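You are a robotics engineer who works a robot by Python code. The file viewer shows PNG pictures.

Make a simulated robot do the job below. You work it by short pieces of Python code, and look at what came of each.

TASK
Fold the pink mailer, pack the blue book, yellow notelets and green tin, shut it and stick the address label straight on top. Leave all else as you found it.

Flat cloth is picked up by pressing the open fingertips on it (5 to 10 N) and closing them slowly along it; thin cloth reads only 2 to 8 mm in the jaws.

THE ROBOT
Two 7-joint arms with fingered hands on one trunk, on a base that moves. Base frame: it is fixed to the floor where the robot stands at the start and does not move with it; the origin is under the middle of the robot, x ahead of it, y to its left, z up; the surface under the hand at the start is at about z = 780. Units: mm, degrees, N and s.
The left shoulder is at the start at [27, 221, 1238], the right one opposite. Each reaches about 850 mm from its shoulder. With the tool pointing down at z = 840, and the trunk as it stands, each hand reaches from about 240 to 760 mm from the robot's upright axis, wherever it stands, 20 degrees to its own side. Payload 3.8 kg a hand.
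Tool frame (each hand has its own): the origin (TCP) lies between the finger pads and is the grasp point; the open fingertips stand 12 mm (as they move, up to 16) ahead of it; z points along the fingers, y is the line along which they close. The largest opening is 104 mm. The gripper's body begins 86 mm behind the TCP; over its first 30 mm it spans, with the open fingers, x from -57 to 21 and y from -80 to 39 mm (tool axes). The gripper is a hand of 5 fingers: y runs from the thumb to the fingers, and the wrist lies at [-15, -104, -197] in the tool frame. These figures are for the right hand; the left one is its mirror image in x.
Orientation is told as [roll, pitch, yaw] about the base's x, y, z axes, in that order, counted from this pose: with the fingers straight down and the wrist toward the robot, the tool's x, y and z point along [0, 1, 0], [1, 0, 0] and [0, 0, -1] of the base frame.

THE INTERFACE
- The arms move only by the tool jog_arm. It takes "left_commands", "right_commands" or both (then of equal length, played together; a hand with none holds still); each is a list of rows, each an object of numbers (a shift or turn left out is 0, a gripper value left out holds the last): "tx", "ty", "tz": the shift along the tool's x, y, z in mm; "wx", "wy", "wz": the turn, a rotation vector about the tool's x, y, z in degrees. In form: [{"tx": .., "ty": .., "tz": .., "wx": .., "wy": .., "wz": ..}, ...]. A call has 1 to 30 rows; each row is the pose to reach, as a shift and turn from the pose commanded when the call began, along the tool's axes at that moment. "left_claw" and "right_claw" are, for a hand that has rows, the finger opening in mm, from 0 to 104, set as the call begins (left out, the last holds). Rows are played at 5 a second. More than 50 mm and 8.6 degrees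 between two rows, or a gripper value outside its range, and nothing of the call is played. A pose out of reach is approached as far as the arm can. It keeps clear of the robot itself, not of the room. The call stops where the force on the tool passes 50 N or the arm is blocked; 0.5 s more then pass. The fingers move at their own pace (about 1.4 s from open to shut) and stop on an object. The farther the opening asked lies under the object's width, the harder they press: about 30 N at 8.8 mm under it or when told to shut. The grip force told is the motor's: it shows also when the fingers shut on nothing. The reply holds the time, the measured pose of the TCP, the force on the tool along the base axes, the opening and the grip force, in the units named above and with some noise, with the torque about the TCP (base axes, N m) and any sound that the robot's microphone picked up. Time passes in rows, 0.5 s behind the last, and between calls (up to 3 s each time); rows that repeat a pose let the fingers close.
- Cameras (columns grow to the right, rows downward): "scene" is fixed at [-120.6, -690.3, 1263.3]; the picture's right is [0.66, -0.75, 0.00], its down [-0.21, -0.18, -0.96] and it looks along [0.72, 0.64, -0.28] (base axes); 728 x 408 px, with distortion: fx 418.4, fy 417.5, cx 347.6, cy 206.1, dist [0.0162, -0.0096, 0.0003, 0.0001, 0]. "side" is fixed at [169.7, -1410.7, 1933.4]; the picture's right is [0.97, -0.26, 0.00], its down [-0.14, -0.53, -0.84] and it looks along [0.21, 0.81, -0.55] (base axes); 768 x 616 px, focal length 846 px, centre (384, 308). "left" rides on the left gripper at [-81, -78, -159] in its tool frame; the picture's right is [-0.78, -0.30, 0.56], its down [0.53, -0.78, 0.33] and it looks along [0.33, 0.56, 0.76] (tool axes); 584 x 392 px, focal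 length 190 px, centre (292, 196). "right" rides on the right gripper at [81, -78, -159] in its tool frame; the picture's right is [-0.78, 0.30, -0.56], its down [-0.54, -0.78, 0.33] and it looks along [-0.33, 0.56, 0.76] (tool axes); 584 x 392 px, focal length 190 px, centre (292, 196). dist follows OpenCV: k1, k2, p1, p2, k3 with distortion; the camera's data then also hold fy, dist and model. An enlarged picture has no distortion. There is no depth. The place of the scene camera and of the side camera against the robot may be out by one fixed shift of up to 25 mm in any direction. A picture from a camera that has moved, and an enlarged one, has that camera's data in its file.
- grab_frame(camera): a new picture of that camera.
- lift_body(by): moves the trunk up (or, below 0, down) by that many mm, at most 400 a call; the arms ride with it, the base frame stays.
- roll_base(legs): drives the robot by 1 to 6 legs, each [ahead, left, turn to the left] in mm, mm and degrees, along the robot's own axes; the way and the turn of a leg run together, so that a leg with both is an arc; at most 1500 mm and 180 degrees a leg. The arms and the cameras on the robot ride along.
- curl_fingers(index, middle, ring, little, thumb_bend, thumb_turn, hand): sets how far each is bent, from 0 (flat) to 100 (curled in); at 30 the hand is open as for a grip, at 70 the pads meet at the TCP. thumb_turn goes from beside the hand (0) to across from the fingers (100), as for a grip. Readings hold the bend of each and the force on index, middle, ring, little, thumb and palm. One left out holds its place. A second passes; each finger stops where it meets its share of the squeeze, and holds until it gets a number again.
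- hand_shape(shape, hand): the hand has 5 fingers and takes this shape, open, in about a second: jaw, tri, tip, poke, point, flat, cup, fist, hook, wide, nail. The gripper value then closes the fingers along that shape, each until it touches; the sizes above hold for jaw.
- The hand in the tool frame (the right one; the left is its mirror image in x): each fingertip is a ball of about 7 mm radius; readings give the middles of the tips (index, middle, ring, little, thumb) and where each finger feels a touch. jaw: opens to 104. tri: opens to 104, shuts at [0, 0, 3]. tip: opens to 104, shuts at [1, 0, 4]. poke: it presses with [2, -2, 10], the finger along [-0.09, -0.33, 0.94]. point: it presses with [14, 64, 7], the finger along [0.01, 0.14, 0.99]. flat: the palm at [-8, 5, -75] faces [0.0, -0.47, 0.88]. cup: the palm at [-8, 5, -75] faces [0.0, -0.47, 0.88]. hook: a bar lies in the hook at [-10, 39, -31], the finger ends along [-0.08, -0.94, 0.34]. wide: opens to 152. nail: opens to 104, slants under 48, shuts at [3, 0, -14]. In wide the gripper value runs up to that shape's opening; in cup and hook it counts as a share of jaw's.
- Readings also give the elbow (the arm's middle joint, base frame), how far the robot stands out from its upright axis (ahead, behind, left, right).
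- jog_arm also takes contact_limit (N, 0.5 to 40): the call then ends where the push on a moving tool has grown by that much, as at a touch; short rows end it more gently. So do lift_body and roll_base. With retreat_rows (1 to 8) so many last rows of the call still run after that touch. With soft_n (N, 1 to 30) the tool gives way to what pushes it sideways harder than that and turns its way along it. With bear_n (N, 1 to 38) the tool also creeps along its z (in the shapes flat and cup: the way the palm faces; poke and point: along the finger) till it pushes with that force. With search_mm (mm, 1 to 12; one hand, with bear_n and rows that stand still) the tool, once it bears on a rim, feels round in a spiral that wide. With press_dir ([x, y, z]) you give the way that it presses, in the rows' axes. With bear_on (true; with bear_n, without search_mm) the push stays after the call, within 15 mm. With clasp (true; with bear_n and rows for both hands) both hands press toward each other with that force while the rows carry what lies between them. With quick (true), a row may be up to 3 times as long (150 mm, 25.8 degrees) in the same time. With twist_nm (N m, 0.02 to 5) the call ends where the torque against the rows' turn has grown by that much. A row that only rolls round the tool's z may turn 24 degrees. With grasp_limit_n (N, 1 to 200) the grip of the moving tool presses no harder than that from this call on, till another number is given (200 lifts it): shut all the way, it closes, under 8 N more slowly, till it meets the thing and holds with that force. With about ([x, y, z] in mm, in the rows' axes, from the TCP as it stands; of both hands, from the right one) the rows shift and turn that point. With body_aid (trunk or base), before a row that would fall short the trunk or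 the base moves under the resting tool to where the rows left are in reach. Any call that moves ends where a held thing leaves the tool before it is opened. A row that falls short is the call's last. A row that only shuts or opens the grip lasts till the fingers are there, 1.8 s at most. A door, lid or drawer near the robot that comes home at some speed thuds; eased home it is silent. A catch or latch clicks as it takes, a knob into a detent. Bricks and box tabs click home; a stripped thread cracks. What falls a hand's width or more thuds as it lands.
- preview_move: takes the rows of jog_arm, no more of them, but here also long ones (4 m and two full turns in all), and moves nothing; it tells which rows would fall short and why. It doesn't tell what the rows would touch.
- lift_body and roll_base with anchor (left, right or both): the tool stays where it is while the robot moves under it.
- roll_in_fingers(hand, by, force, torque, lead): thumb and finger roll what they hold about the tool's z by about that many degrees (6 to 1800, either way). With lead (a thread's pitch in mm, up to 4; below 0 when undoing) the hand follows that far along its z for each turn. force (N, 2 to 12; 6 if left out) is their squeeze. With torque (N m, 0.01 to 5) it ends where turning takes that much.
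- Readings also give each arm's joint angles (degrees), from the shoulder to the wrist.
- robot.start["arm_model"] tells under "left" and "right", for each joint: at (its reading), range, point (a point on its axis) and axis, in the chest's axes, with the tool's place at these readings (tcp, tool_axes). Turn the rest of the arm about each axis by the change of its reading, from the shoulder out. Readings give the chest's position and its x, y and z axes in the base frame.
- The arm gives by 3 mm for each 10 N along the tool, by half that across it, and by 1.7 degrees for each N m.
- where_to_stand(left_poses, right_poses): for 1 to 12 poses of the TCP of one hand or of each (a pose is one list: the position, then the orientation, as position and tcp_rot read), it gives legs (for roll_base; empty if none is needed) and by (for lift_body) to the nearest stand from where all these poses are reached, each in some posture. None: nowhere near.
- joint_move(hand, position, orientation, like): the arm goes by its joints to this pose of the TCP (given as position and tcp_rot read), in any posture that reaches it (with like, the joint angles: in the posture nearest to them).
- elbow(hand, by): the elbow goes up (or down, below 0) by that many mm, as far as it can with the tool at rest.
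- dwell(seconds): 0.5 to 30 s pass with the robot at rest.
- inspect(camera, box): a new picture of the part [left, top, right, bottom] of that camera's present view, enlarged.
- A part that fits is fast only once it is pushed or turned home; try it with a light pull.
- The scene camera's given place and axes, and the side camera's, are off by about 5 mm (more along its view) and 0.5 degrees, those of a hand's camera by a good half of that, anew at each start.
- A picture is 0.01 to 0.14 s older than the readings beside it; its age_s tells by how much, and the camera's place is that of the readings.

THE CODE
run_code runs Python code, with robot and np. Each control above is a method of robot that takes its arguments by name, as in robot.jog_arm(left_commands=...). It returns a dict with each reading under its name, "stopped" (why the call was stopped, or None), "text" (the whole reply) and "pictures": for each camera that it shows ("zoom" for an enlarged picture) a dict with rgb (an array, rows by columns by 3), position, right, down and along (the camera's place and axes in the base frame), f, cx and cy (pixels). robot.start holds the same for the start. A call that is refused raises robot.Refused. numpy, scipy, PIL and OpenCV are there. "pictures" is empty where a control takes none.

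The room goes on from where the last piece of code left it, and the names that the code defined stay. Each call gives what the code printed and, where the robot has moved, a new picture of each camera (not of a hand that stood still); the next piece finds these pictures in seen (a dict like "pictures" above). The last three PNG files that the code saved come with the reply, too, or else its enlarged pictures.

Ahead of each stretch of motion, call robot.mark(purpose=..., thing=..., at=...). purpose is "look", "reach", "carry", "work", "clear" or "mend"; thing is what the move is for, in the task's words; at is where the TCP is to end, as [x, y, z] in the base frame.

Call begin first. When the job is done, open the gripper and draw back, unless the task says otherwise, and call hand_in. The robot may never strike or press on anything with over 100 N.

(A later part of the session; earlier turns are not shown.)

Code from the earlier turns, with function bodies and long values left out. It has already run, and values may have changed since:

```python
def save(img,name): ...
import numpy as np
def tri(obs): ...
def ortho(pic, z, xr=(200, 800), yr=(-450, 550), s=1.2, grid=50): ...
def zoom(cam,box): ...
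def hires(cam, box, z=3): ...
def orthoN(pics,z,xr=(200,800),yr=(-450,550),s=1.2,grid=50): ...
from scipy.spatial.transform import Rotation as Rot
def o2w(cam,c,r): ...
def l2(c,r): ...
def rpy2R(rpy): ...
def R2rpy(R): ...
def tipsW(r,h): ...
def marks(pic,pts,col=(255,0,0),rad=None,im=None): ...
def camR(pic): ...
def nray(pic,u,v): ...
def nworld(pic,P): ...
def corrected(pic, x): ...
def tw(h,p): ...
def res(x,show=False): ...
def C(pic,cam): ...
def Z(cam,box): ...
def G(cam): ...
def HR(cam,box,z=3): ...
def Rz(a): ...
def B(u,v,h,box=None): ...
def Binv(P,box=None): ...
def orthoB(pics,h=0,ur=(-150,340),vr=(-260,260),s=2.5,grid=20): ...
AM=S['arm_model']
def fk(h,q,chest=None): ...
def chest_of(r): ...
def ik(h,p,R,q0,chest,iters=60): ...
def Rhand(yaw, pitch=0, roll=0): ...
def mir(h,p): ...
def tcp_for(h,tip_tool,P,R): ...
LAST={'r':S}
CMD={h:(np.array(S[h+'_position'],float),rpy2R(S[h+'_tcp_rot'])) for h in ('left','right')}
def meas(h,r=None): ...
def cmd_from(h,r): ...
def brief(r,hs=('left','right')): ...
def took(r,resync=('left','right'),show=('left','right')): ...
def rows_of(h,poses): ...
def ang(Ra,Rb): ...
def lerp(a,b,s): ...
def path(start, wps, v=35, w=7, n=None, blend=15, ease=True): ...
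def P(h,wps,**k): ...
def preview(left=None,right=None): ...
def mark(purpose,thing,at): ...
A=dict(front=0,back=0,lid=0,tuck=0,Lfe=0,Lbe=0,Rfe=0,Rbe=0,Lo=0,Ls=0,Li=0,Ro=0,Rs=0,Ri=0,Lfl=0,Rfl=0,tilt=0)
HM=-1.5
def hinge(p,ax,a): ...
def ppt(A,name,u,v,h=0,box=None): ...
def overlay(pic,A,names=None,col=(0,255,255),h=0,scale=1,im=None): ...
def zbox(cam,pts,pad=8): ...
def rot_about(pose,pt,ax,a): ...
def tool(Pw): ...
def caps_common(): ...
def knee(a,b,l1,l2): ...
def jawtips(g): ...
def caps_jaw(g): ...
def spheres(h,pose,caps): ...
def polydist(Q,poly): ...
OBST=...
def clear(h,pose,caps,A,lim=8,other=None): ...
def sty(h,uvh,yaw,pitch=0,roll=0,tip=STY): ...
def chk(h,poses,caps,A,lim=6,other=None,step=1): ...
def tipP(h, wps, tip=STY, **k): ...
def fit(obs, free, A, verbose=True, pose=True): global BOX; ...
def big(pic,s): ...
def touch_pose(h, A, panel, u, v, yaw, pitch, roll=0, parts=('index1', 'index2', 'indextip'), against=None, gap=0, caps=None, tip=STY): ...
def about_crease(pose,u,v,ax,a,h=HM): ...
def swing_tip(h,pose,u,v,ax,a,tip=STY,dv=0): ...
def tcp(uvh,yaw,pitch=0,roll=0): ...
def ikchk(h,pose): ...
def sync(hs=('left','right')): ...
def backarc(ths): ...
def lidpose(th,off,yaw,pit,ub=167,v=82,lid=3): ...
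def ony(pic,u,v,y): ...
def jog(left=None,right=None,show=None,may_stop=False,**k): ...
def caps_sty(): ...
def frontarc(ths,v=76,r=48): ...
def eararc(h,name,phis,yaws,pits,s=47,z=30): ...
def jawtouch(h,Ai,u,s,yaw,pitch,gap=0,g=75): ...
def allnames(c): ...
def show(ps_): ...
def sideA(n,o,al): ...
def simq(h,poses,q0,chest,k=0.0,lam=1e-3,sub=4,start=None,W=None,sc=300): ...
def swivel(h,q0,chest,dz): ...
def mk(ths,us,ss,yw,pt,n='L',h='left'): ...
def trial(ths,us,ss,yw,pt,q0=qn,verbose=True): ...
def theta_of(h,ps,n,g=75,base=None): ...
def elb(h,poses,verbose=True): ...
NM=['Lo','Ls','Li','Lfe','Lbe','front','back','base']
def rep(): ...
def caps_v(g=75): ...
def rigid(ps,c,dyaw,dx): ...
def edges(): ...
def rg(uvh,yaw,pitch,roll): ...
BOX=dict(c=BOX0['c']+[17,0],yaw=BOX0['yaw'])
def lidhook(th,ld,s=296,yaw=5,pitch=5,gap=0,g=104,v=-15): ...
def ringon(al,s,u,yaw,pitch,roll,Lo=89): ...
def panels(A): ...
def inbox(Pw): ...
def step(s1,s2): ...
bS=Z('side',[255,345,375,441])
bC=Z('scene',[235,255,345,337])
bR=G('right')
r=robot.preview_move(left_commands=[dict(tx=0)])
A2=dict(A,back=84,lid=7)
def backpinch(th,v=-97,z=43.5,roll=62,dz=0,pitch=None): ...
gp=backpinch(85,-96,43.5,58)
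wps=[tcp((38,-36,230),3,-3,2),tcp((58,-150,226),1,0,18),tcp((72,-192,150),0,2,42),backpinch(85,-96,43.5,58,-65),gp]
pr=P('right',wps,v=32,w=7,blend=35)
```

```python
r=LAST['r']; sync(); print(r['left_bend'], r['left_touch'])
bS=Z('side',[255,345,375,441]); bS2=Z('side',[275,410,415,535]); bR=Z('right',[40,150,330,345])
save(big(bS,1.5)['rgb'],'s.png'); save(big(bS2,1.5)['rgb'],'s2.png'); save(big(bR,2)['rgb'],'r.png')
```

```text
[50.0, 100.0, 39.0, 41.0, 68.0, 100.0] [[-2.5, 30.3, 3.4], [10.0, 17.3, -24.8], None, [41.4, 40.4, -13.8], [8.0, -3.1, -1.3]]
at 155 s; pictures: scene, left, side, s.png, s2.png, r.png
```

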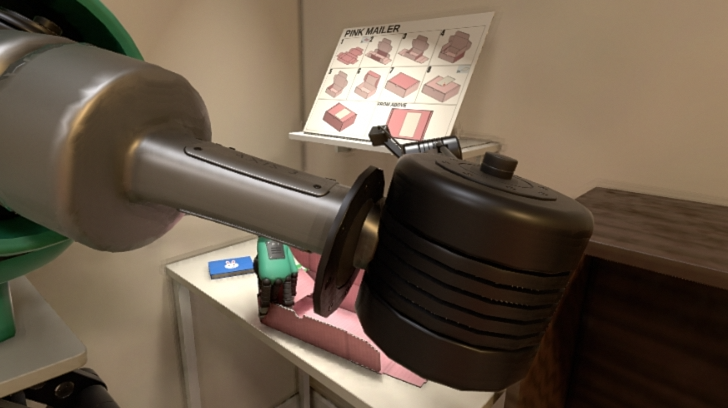

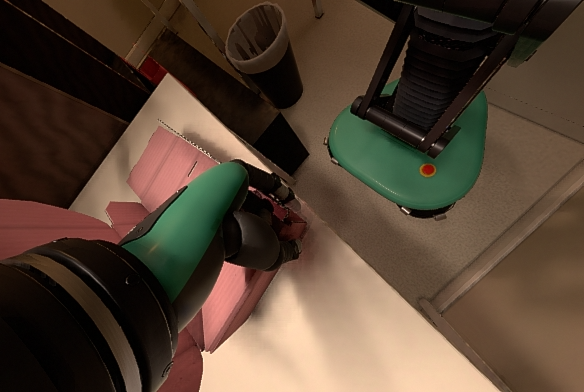

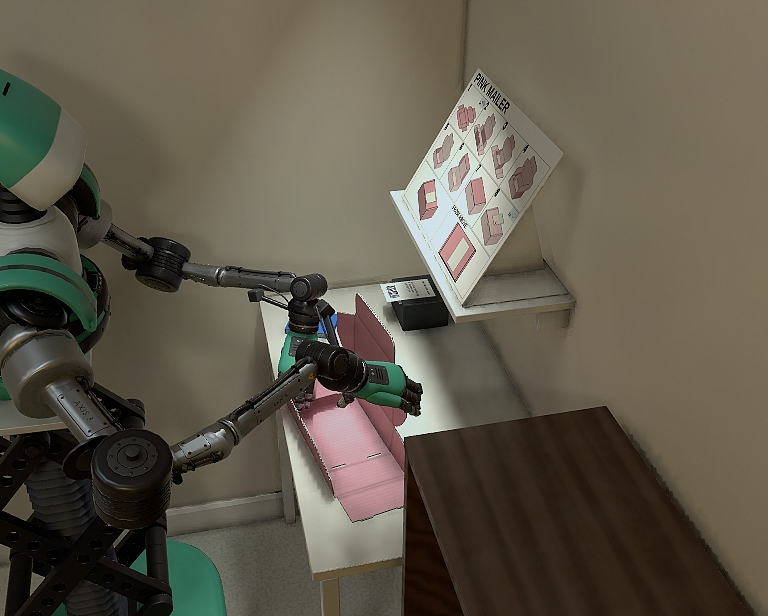

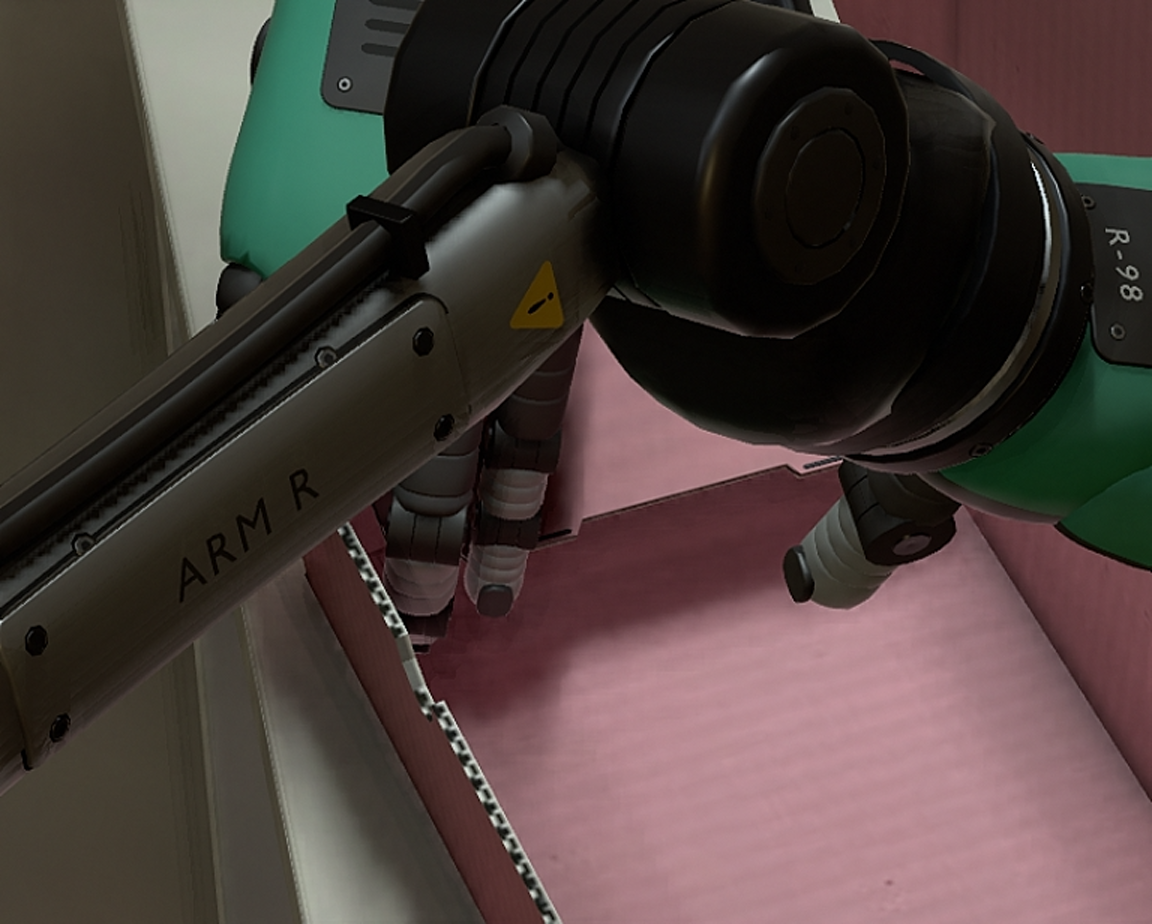

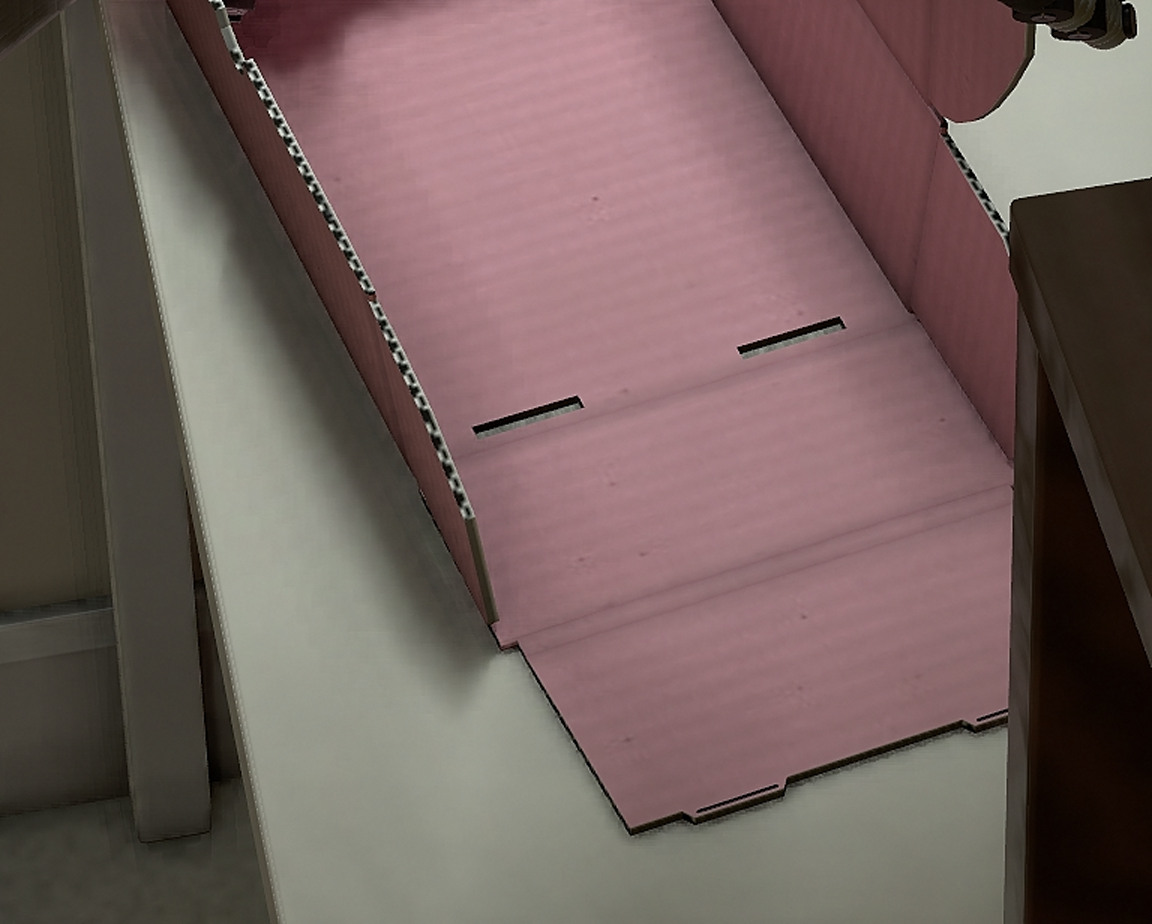

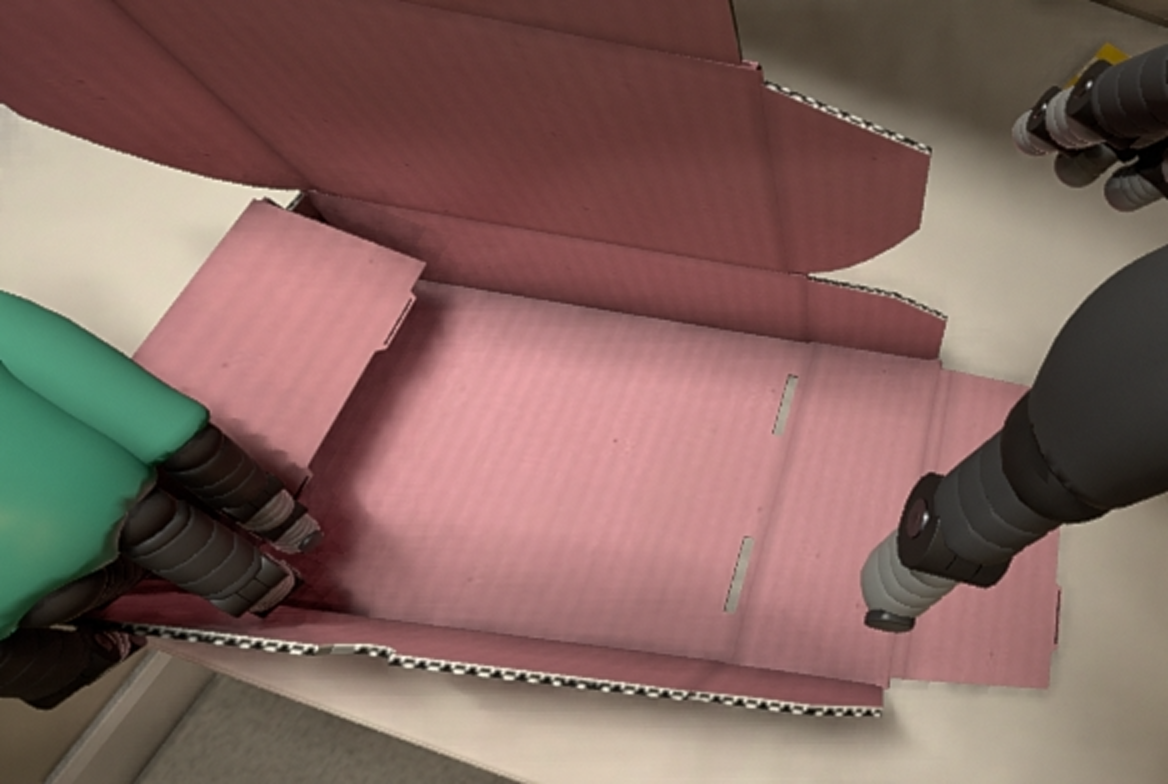

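```python
k=1/1.5; m=0.5
obs=[(bS2,631*k,830*k,'Ri',-63.5,-238.8,0),(bS2,528*k,416*k,'base',-36.5,-101.5,0),(bS2,791*k,338*k,'base',36.5,-101.5,0),(bS2,502*k,645*k,'Ro',-70.5,-171.5,0),
(bS2,252*k,62*k,'front',-132.3,-10,-1.5),(bS2,471*k,516*k,'Rfe',-114,-169.5,-1.5),(bS2,944*k,133*k,'back',129.5,-105.3,-1.5),
(bR,785*m,405*m,'base',36.5,-101.5,0),(bR,738*m,574*m,'base',-36.5,-101.5,0),(bR,1048*m,688*m,'Ri',-63.5,-238.8,0),(bR,425*m,263*m,'Li',63.5,238.8,-3),(bR,256*m,200*m,'Li',66.7,177,-3),
(bR,760*m,66*m,'lid',266,-96.5,0),(bR,930*m,155*m,'Rfl',241,-150.5,0),(bR,919*m,229*m,'Rfl',191,-150.5,0),(bR,945*m,320*m,'Rbe',114,-169.5,0),(bR,882*m,711*m,'Rfe',-114,-169.5,-1.5),
(bS,402*k,634*k,'front',-132.3,10,-1.5),(bS,440*k,706*k,'front',-132.3,-10,-1.5),(bS,787*k,466*k,'Li',24,238.8,-3)]
fit(obs,['front','back','lid','Lo','Li','rx','ry'],A)
rep(); edges()
save(overlay(bS,A,NM,h=-3,scale=1.5),'s.png'); save(overlay(bR,A,None,h=0,scale=2),'r.png')
r=robot.preview_move(left_commands=[dict(tx=0)])
print(inbox(np.array(r['left fingertips at the last pose, as now bent (base frame)'])).round(1))
```

```text
c [ 402.6 -167. ] yaw 9.04 {'front': np.float64(83.5), 'back': np.float64(82.1), 'lid': np.float64(5.5), 'Lo': np.float64(83.5), 'Li': np.float64(80.8), 'rx': np.float64(0.3), 'ry': np.float64(0.5)} err [1.4 1.1 1.1 1.1 1.  2.2 0.7 1.1 0.6 0.9 0.6 1.2 1.5 1.1 0.5 1.6 1.3 1.8
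 1.  1.8]
Lfe -127.5 144 [-37.7 103.5  62.2]
Lfe -114 170 [-10.2 103.6  52. ]
Lbe 127 144 [ 38.1 103.5  63.2]
Lbe 114 169.5 [ 11.2 103.6  53.6]
Lo 0 171.5 [ -0.5 112.8  64. ]
Li 0 177 [ -0.6 111.5  66.8]
Li 0 238.8 [-0.3 58.5 35. ]
[[-8.330e+01  2.115e+02  2.750e+01]
 [-4.650e+01  1.691e+02 -2.810e+01]
 [-5.900e+01  2.415e+02  1.460e+01]
 [-4.500e+01  2.437e+02 -1.000e-01]
 [-5.120e+01  1.837e+02  2.970e+01]]
table edge u at v: [(107, -83.5), (0, -103.7), (-107, -123.9), (-210, -143.4)]
[[-81.3  96.1  25.6]
 [-49.9  99.6  91.3]
 [-60.6  61.4  20.6]
 [-45.6  53.   31.5]
 [-48.7 122.4  36.2]]
at 157 s; pictures: scene, side, s.png, r.png
```

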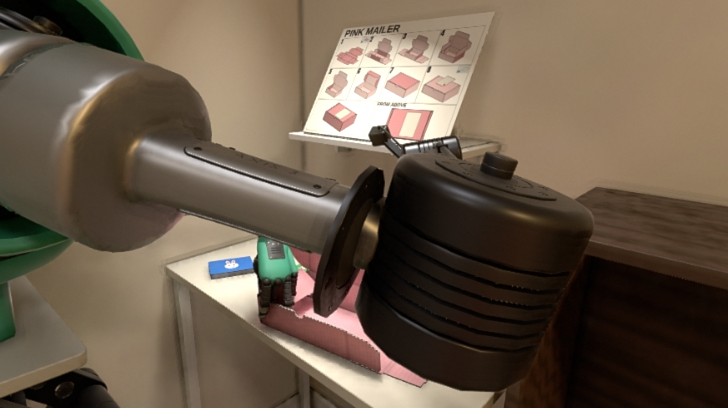

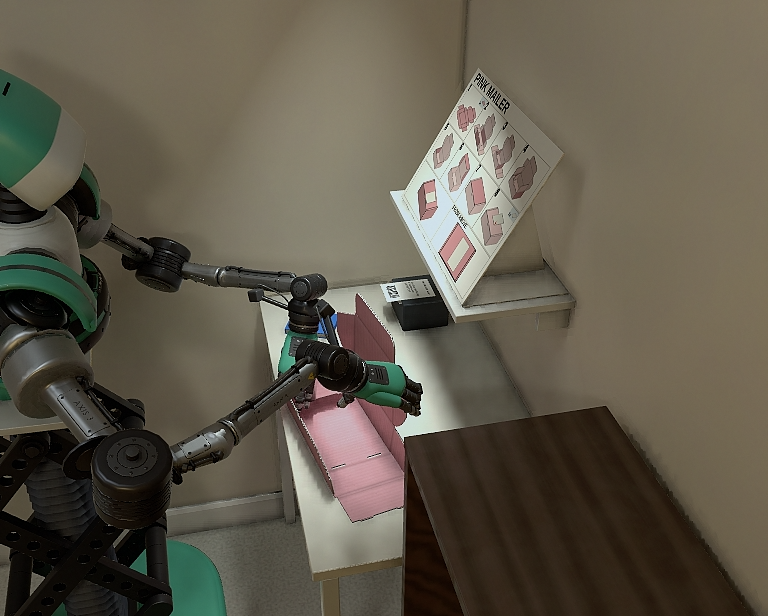

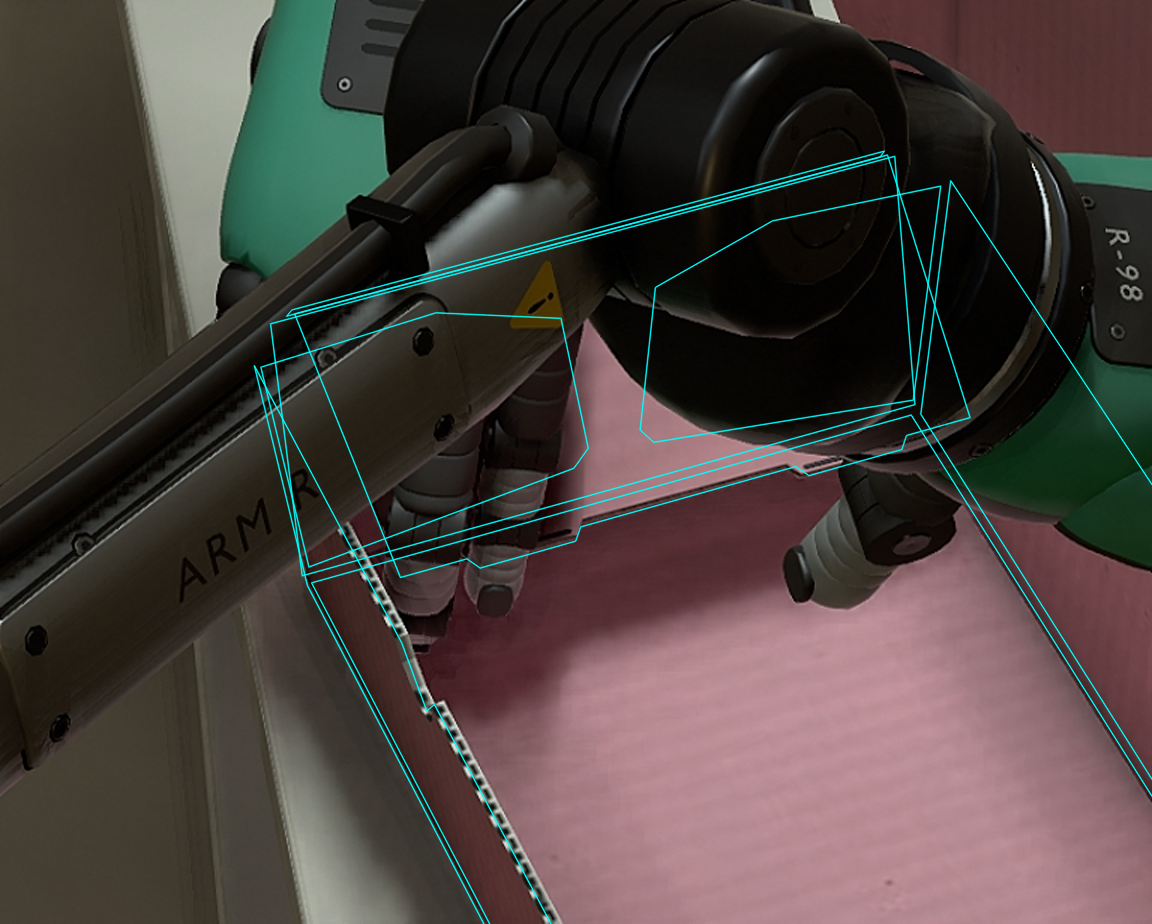

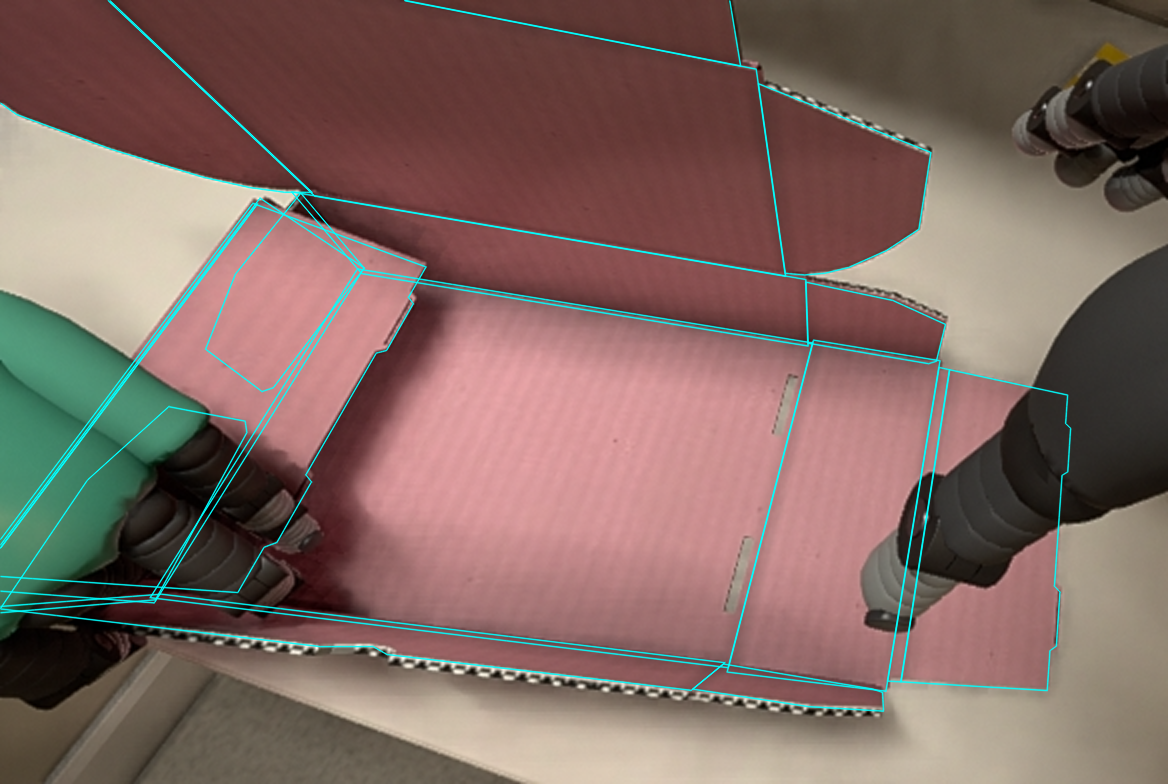

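```python
A['rx']=0; A['ry']=0
gp=backpinch(82.5,-96,44.5,58)
print(Binv(CMD['right'][0]))
wps=[tcp((74,-192,140),0,5,45),backpinch(82.5,-96,44.5,58,-60),gp]
pr=P('right',wps,v=32,w=7,blend=35); print(len(pr))
chk('right',pr,caps_jaw(80),A,lim=6,other=('left',CMD['left'],caps_v())); o=elb('right',pr)
mark('reach','pink mailer back wall',gp[0])
r=jog(right=pr,right_claw=70,show=['left','right'],may_stop=True)
print(r['left_bend'], inbox(tipsW(r,'left')).round(1))
bS=Z('side',[255,345,375,441]); bR=G('right')
save(overlay(bS,A,NM,h=-3,scale=1.5),'s.png'); save(overlay(bR,A,['back','Rbe','Rfl','lid','base','Li','front'],scale=2),'r.png')
```

```text
[  10.02738085 -173.80822941  204.91775415]
9
2 {'wmotor|cab': -5.0, 'wrist|cab': 3.6}
3 {'wmotor|cab': -28.3, 'wrist|cab': -16.9}
4 {'wmotor|cab': -33.2, 'wrist|cab': -13.2}
5 {'wmotor|cab': -19.1, 'wrist|cab': -1.2}
6 {'wmotor|cab': 3.2, 'wrist|cab': 19.6}
8 {'littletip|table': 5.9}
right elbow x 65.0 127.0 y -609.0 -478.0 z 1052.0 1161.0 q end [ 46.  28. -51.  48. 118. -45. -11.] margin [111.  51.  85.  42.  45.  65. 124.]
t 159.2 stopped: stopped in row 5 (right hand): the arm was blocked; the commanded pose is now the measured one
  left p [324.3, -64.1, 820.4] uvh [-61.2 113.9  36.8] rot [-7.9, 15.4, -111.3] F [0.3, -0.4, 0.2] gap 28.2 grip 2.3 ff [0.6, 0.2, 0.1, 2.0, 2.0, 0.1] q [39, 18, -44, 81, 60, -97, -68]
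  right p [494.0, -336.5, 934.6] uvh [  63.6 -181.7  151. ] rot [42.1, 4.6, 7.5] F [-0.6, 0.5, 0.7] gap 52.3 grip 20.7 ff [0.0, 0.0, 0.0, 0.0, 0.0, 0.1] q [55, 50, -57, 74, 103, -46, 11]
  | right joints allow a turn about the tool's z of: [110.0, -50.0]
  | the right wrist leant on something, up to 33 N
  | stops so far: 2
  | stopped in row 5 (right hand): the arm was blocked; the commanded pose is now the measured one
[53.0, 100.0, 39.0, 42.0, 68.0, 100.0] [[-80.5  95.   25.8]
 [-50.1  98.6  91.7]
 [-59.4  60.6  20.3]
 [-46.   52.6  31.6]
 [-47.7 120.5  36.2]]
at 160 s; pictures: scene, right, side, s.png, r.png
```

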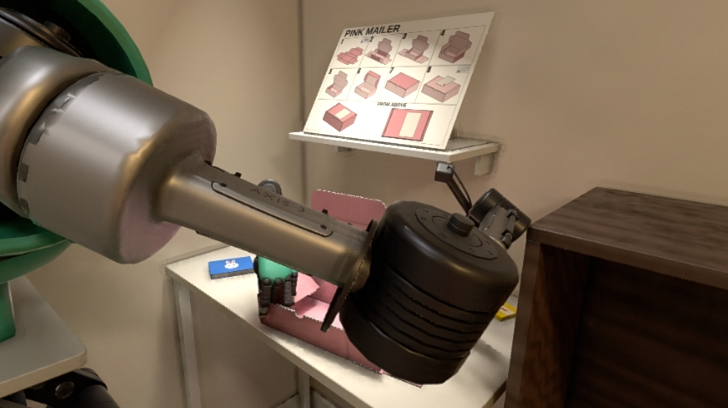

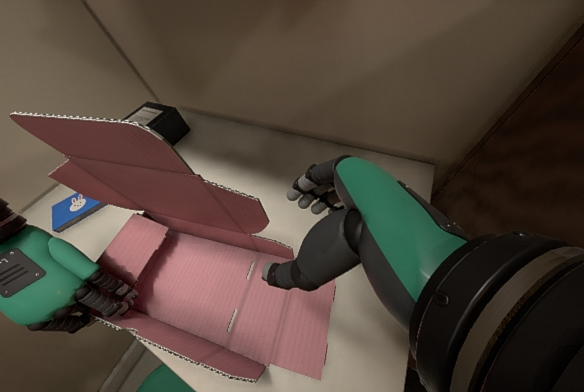

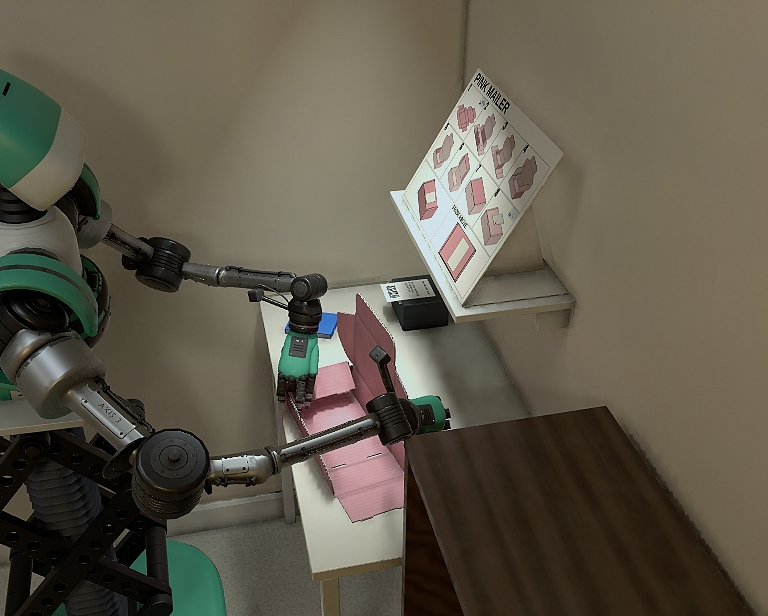

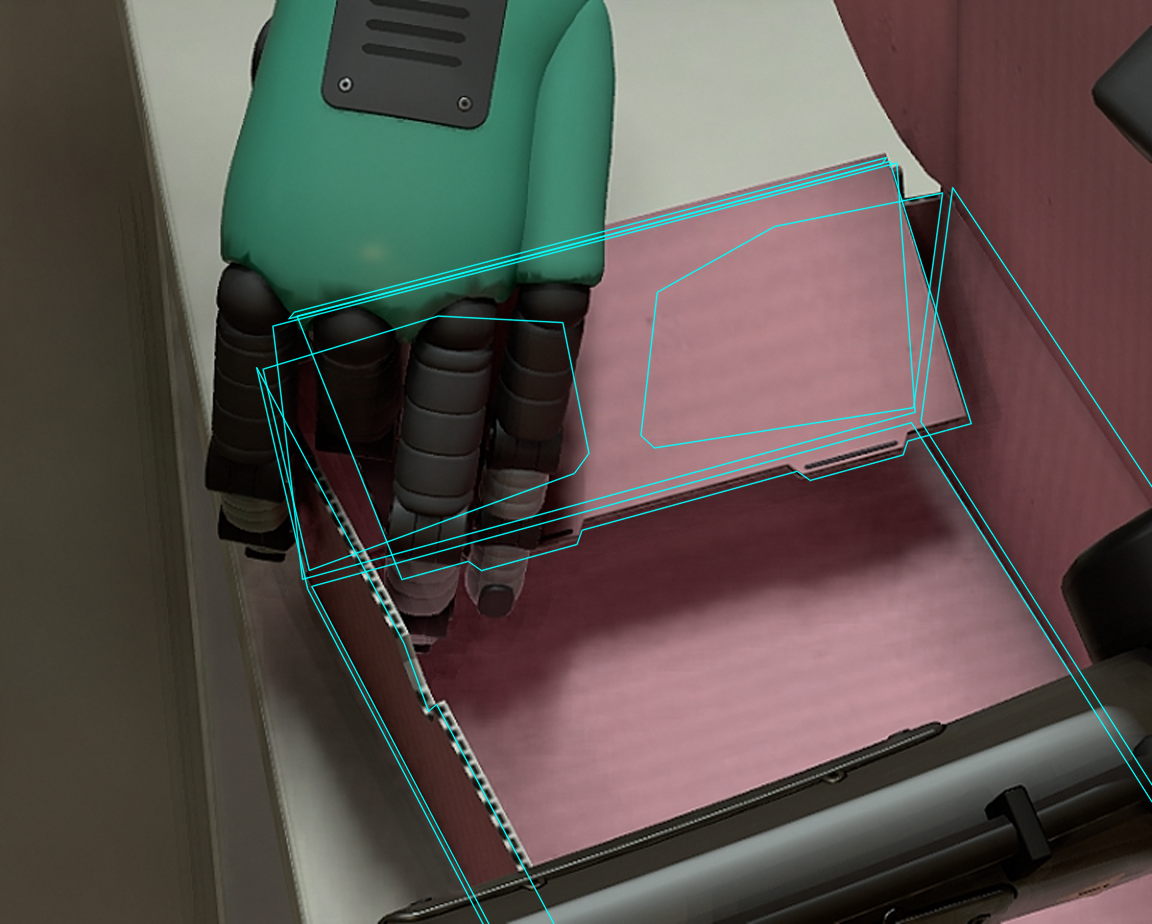

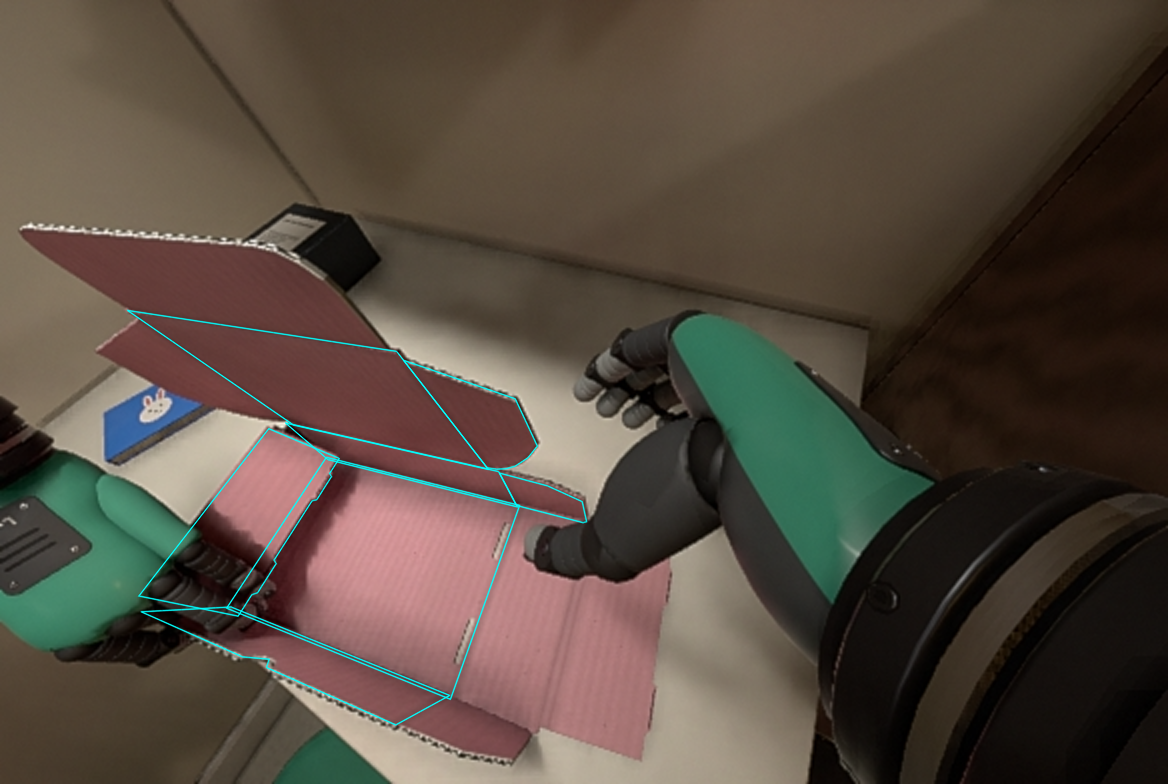

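```python
_jog_unguarded=jog
HARD=('cab','shelf','wallL','wallB','disp')
def roomgap(h,poses,caps=None):
    # least gap of hand, wrist, forearm and elbow to the furniture along the poses
    caps=caps or caps_jaw(104); r=LAST['r']; o=simq(h,poses,r[h+'_joint angles'],chest_of(r)); out={}
    for i,(ps,(q,e)) in enumerate(zip(poses,o)):
        N,Pt,Rr=spheres(h,ps,caps); w=ps[0]+ps[1]@mir(h,(-15,-104,-197))
        S=np.linspace(0,1,10)[:,None]
        Pt=np.vstack([Pt,e+(w-e)*S]); Rr=np.concatenate([Rr,[75,65,50,45,40,36,36,36,36,36]]); N=np.concatenate([N,['elbow']+['forearm']*9])
        for n in HARD+('table',):
            lo,hi=map(np.array,OBST[n])
            if n=='wallL': lo=np.array([lo[0],375,lo[2]])
            d=np.linalg.norm(np.maximum(0,np.maximum(lo-Pt,Pt-hi)),axis=1)-Rr
            if n=='table': d=np.where(np.isin(N,['wrist','wmotor','cam','camarm','elbow','forearm','palm']),d,999)
            j=d.argmin()
            if n not in out or d[j]<out[n][0]: out[n]=(round(float(d[j]),1),str(N[j]),i)
    return out
def jog(left=None,right=None,show=None,may_stop=False,margin=8,caps=None,**k):
    for h,ps in (('left',left),('right',right)):
        if not ps: continue
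        g=roomgap(h,ps,caps); g0=roomgap(h,[CMD[h]],caps)
        bad={n:v for n,v in g.items() if v[0]<margin and v[0]<g0[n][0]-0.5}
        if bad: raise RuntimeError(f'GUARD {h}: {bad}')
    return _jog_unguarded(left=left,right=right,show=show,may_stop=may_stop,**k)
r=LAST['r']; CMD['right']=meas('right',r)
print(roomgap('right',[CMD['right']]))
gp=backpinch(82.5,-96,44.5,56)
wps=[tcp((70,-150,135),0,5,36),tcp((76,-128,80),0,7,46),gp]
pr=P('right',wps,v=28,w=6,blend=30); print(len(pr))
chk('right',pr,caps_jaw(60),A,lim=8,other=('left',CMD['left'],caps_v())); o=elb('right',pr); print(roomgap('right',pr))
print(r['right_bend'],r['right_fingertips'])
```

```text
{'cab': (-15.8, 'wmotor', 0), 'shelf': (118.4, 'palm', 0), 'wallL': (689.7, 'indextip', 0), 'wallB': (216.9, 'middle1', 0), 'disp': (440.2, 'indextip', 0), 'table': (172.2, 'palm', 0)}
7
0 {'wmotor|cab': -11.5, 'wrist|cab': 10.6}
1 {'wmotor|cab': 6.3}
2 {'wmotor|cab': 11.4}
3 {'wmotor|cab': 14.5}
6 {'littletip|table': 7.3}
right elbow x 107.0 124.0 y -562.0 -481.0 z 1052.0 1119.0 q end [ 46.  29. -51.  50. 115. -45.  -9.] margin [112.  52.  86.  48.  49.  69. 157.]
{'cab': (-11.5, 'wmotor', 0), 'shelf': (115.9, 'palm', 0), 'wallL': (602.2, 'indextip', 6), 'wallB': (212.7, 'middle1', 3), 'disp': (347.1, 'indextip', 6), 'table': (41.2, 'palm', 6)}
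[49.0, 47.0, 43.0, 44.0, 50.0, 100.0] [[5.2, 34.4, 4.1], [-10.4, 36.3, 3.2], [-27.0, 43.6, 0.6], [-42.5, 44.0, -12.5], [1.4, -28.8, 2.7]]
at 160 s; pictures: none, as the robot has not moved
```

```python
mark('reach','pink mailer back wall',gp[0])
r=jog(right=pr,right_claw=52,show=['left','right'],may_stop=True)
print(r['left_bend'], inbox(tipsW(r,'left')).round(1)); print(inbox(tipsW(r,'right')).round(1))
bS=Z('side',[255,345,375,441]); bR=G('right')
save(overlay(bS,A,NM,h=-3,scale=1.5),'s.png'); save(overlay(bR,A,['back','Rbe','Rfl','lid','base','Li','front'],scale=2),'r.png')
```

```text
t 161.6 stopped: None
  left p [324.3, -64.2, 820.5] uvh [-61.2 113.8  36.9] rot [-7.9, 15.4, -111.3] F [-0.3, 0.7, -0.3] gap 28.2 grip 2.6 ff [0.4, 0.2, 0.0, 1.8, 2.1, 0.0] q [39, 18, -44, 81, 60, -97, -68]
  right p [490.4, -250.2, 825.5] uvh [ 73.6 -95.9  41.9] rot [56.0, 7.4, 8.7] F [-0.6, -0.4, -0.8] gap 51.8 grip 0.0 ff [0.0, 0.0, 0.0, 0.0, 0.0, 0.0] q [45, 29, -50, 51, 113, -44, -8]
  | right joints allow a turn about the tool's z of: [80.0, -20.0]
  | stops so far: 2
[53.0, 100.0, 39.0, 42.0, 68.0, 100.0] [[-80.5  94.9  25.9]
 [-50.1  98.5  91.8]
 [-59.4  60.5  20.4]
 [-46.   52.5  31.7]
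 [-47.7 120.4  36.3]]
[[ 106.4  -89.5   40.5]
 [ 105.8  -98.4   26.2]
 [ 104.5 -110.1   13.8]
 [ 104.4 -130.1    8.3]
 [  40.4  -92.8   44.5]]
at 162 s; pictures: scene, right, side, s.png, r.png
```

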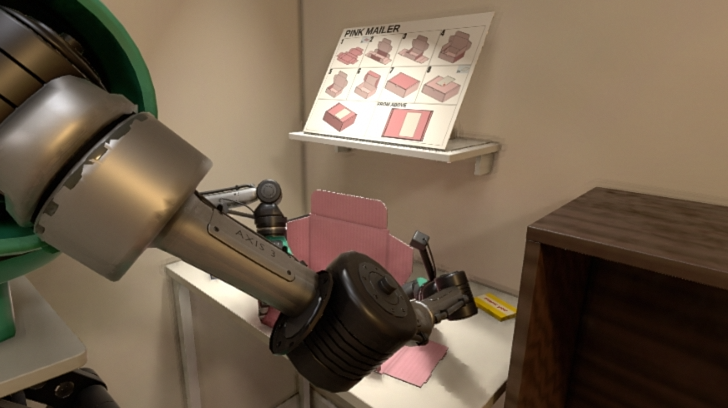

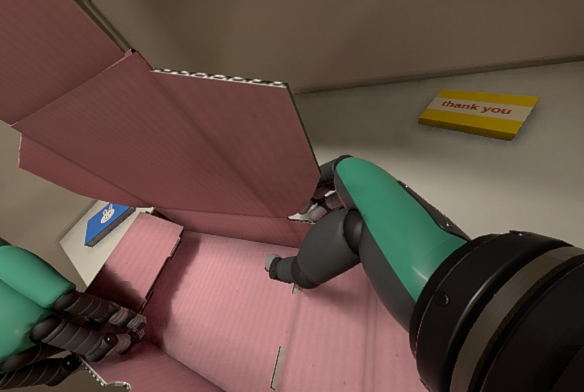

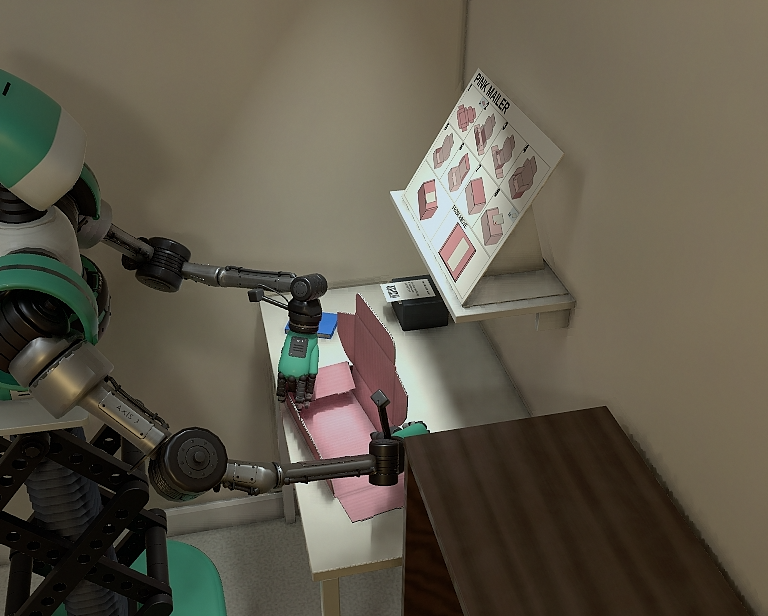

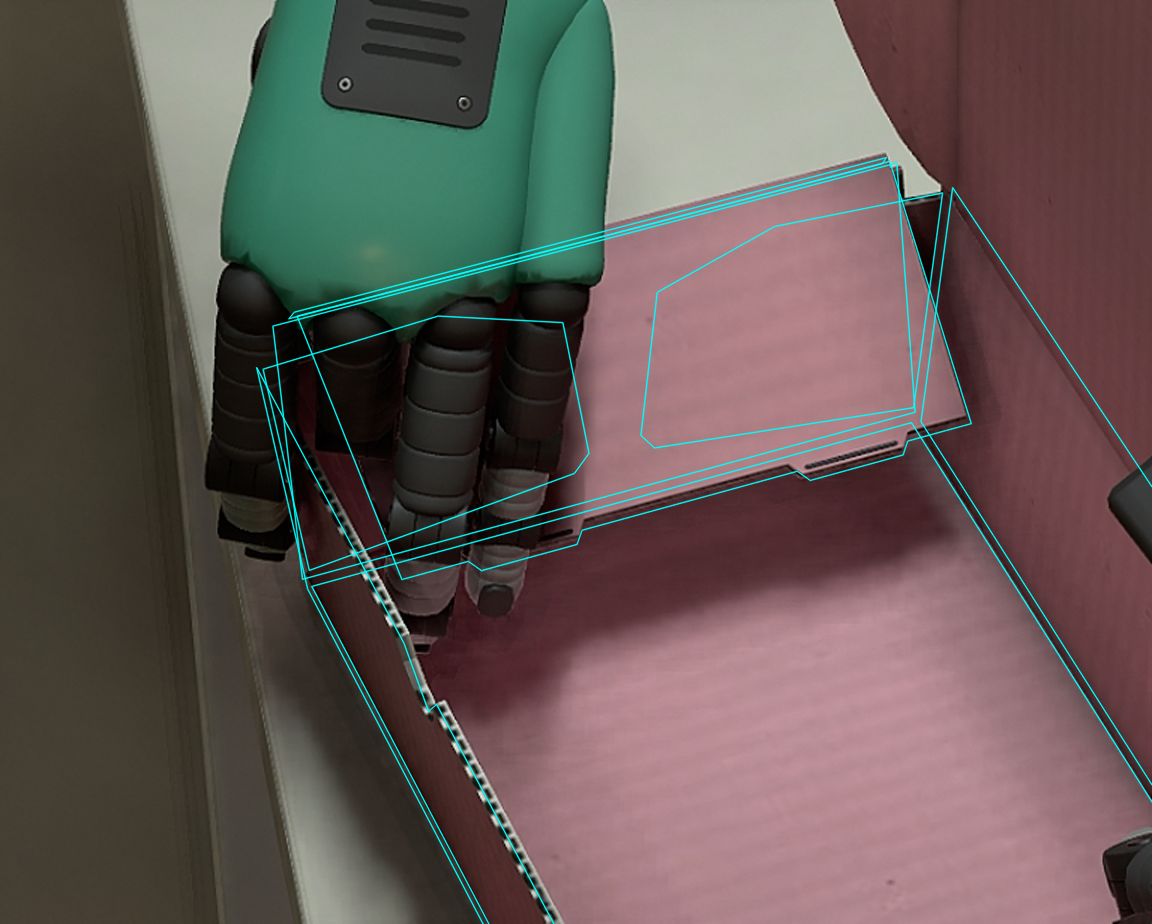

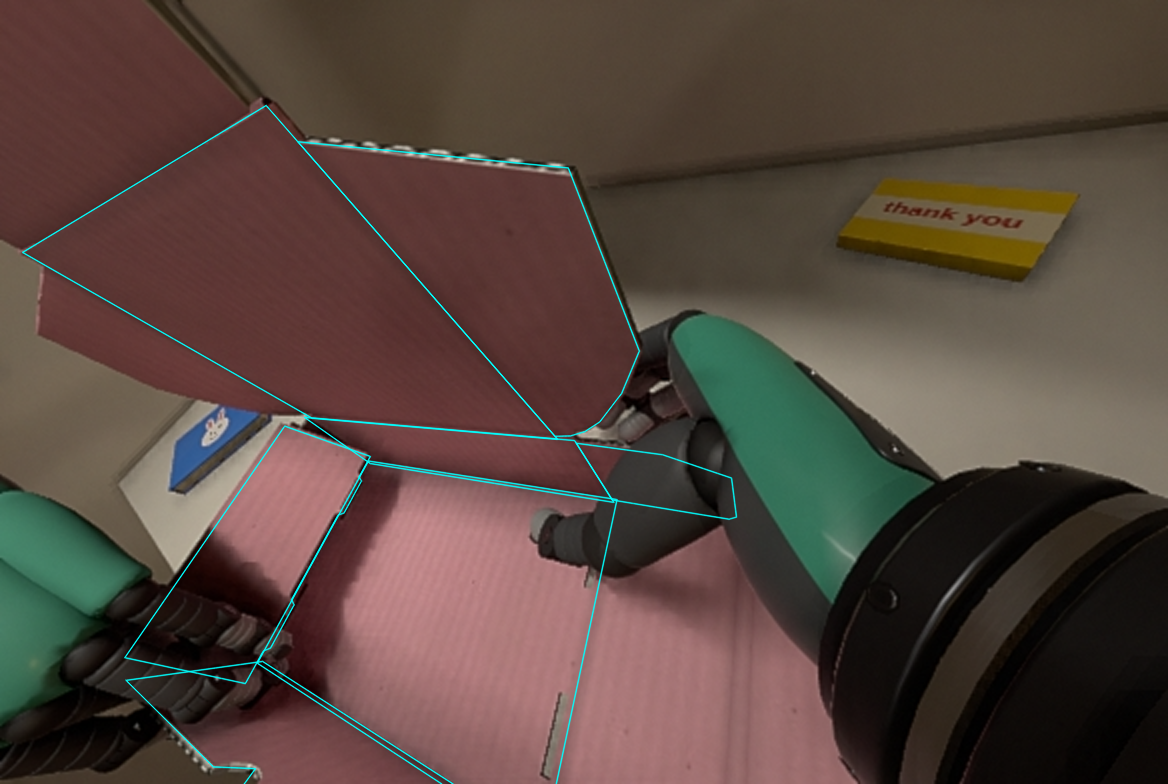

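```python
mark('work','pink mailer back wall',backpinch(89,-96,44,56)[0])
r=jog(right=[CMD['right']],right_claw=0,grasp_limit_n=24,may_stop=True)
print(r['right_touch'])
if not r['stopped']:
    p0=CMD['right']; ax=Rz(BOX['yaw'])@np.array([0,-1.,0])
    tg=rot_about(p0,B(69,0,HM),ax,6.5); tg=(tg[0]+[0,0,-0.7],tg[1])
    r=jog(right=P('right',[tg],v=10,w=3),show=['left','right'],may_stop=True)
print(r['left_bend'], inbox(tipsW(r,'left')).round(1)); print(inbox(tipsW(r,'right')).round(1))
A['back']=89
bS=Z('side',[255,345,375,441]); bR=Z('right',[0,170,330,392]); bL2=Z('left',[190,170,340,370])
save(overlay(bS,A,NM,h=-3,scale=1.5),'s.png'); save(overlay(bR,A,['back','Rbe','Rfl','lid','base','Li','front'],scale=2),'r.png'); save(overlay(bL2,A,NM,h=-3,scale=2),'l.png')
```

```text
t 164.1 stopped: None
  right p [490.3, -250.5, 826.0] uvh [ 73.5 -96.2  42.4] rot [55.9, 7.4, 8.9] F [0.9, 0.0, 0.0] gap 0.1 grip 23.5 ff [9.7, 2.1, 2.1, 0.3, 14.0, 0.0] q [45, 29, -50, 51, 113, -44, -8]
  | right joints allow a turn about the tool's z of: [80.0, -20.0]
  | stops so far: 2
[[6.7, -0.2, 4.4], [-10.6, -0.3, 3.5], [-27.7, -0.6, 0.9], [-43.3, -2.6, -11.2], [0.3, -3.0, 3.5]]
t 165.5 stopped: None
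  left p [323.9, -64.1, 820.3] uvh [-61.6 114.   36.7] rot [-8.1, 15.3, -111.5] F [-1.2, 0.5, -0.1] gap 27.8 grip 2.9 ff [1.1, 0.1, 0.0, 1.7, 2.4, 0.1] q [39, 18, -44, 81, 60, -97, -68]
  right p [485.5, -251.9, 825.5] uvh [ 68.5 -96.9  41.9] rot [56.2, 1.1, 8.7] F [1.9, -1.4, 0.7] gap 0.1 grip 23.9 ff [16.5, 3.6, 2.1, 0.1, 20.7, 0.0] q [40, 30, -45, 55, 115, -42, -16]
  | right joints allow a turn about the tool's z of: [100.0, -20.0]
  | stops so far: 2
[54.0, 100.0, 39.0, 42.0, 68.0, 100.0] [[-81.   95.1  25.8]
 [-50.3  98.6  91.5]
 [-60.   60.6  20.1]
 [-46.6  52.6  31.4]
 [-48.1 120.5  36.1]]
[[  73.9  -89.9   42.8]
 [  72.7 -100.3   31.2]
 [  71.7 -111.6   20.3]
 [  69.9 -129.8   13.5]
 [  61.   -95.5   40.4]]
at 166 s; pictures: scene, right, side, s.png, r.png, l.png
```

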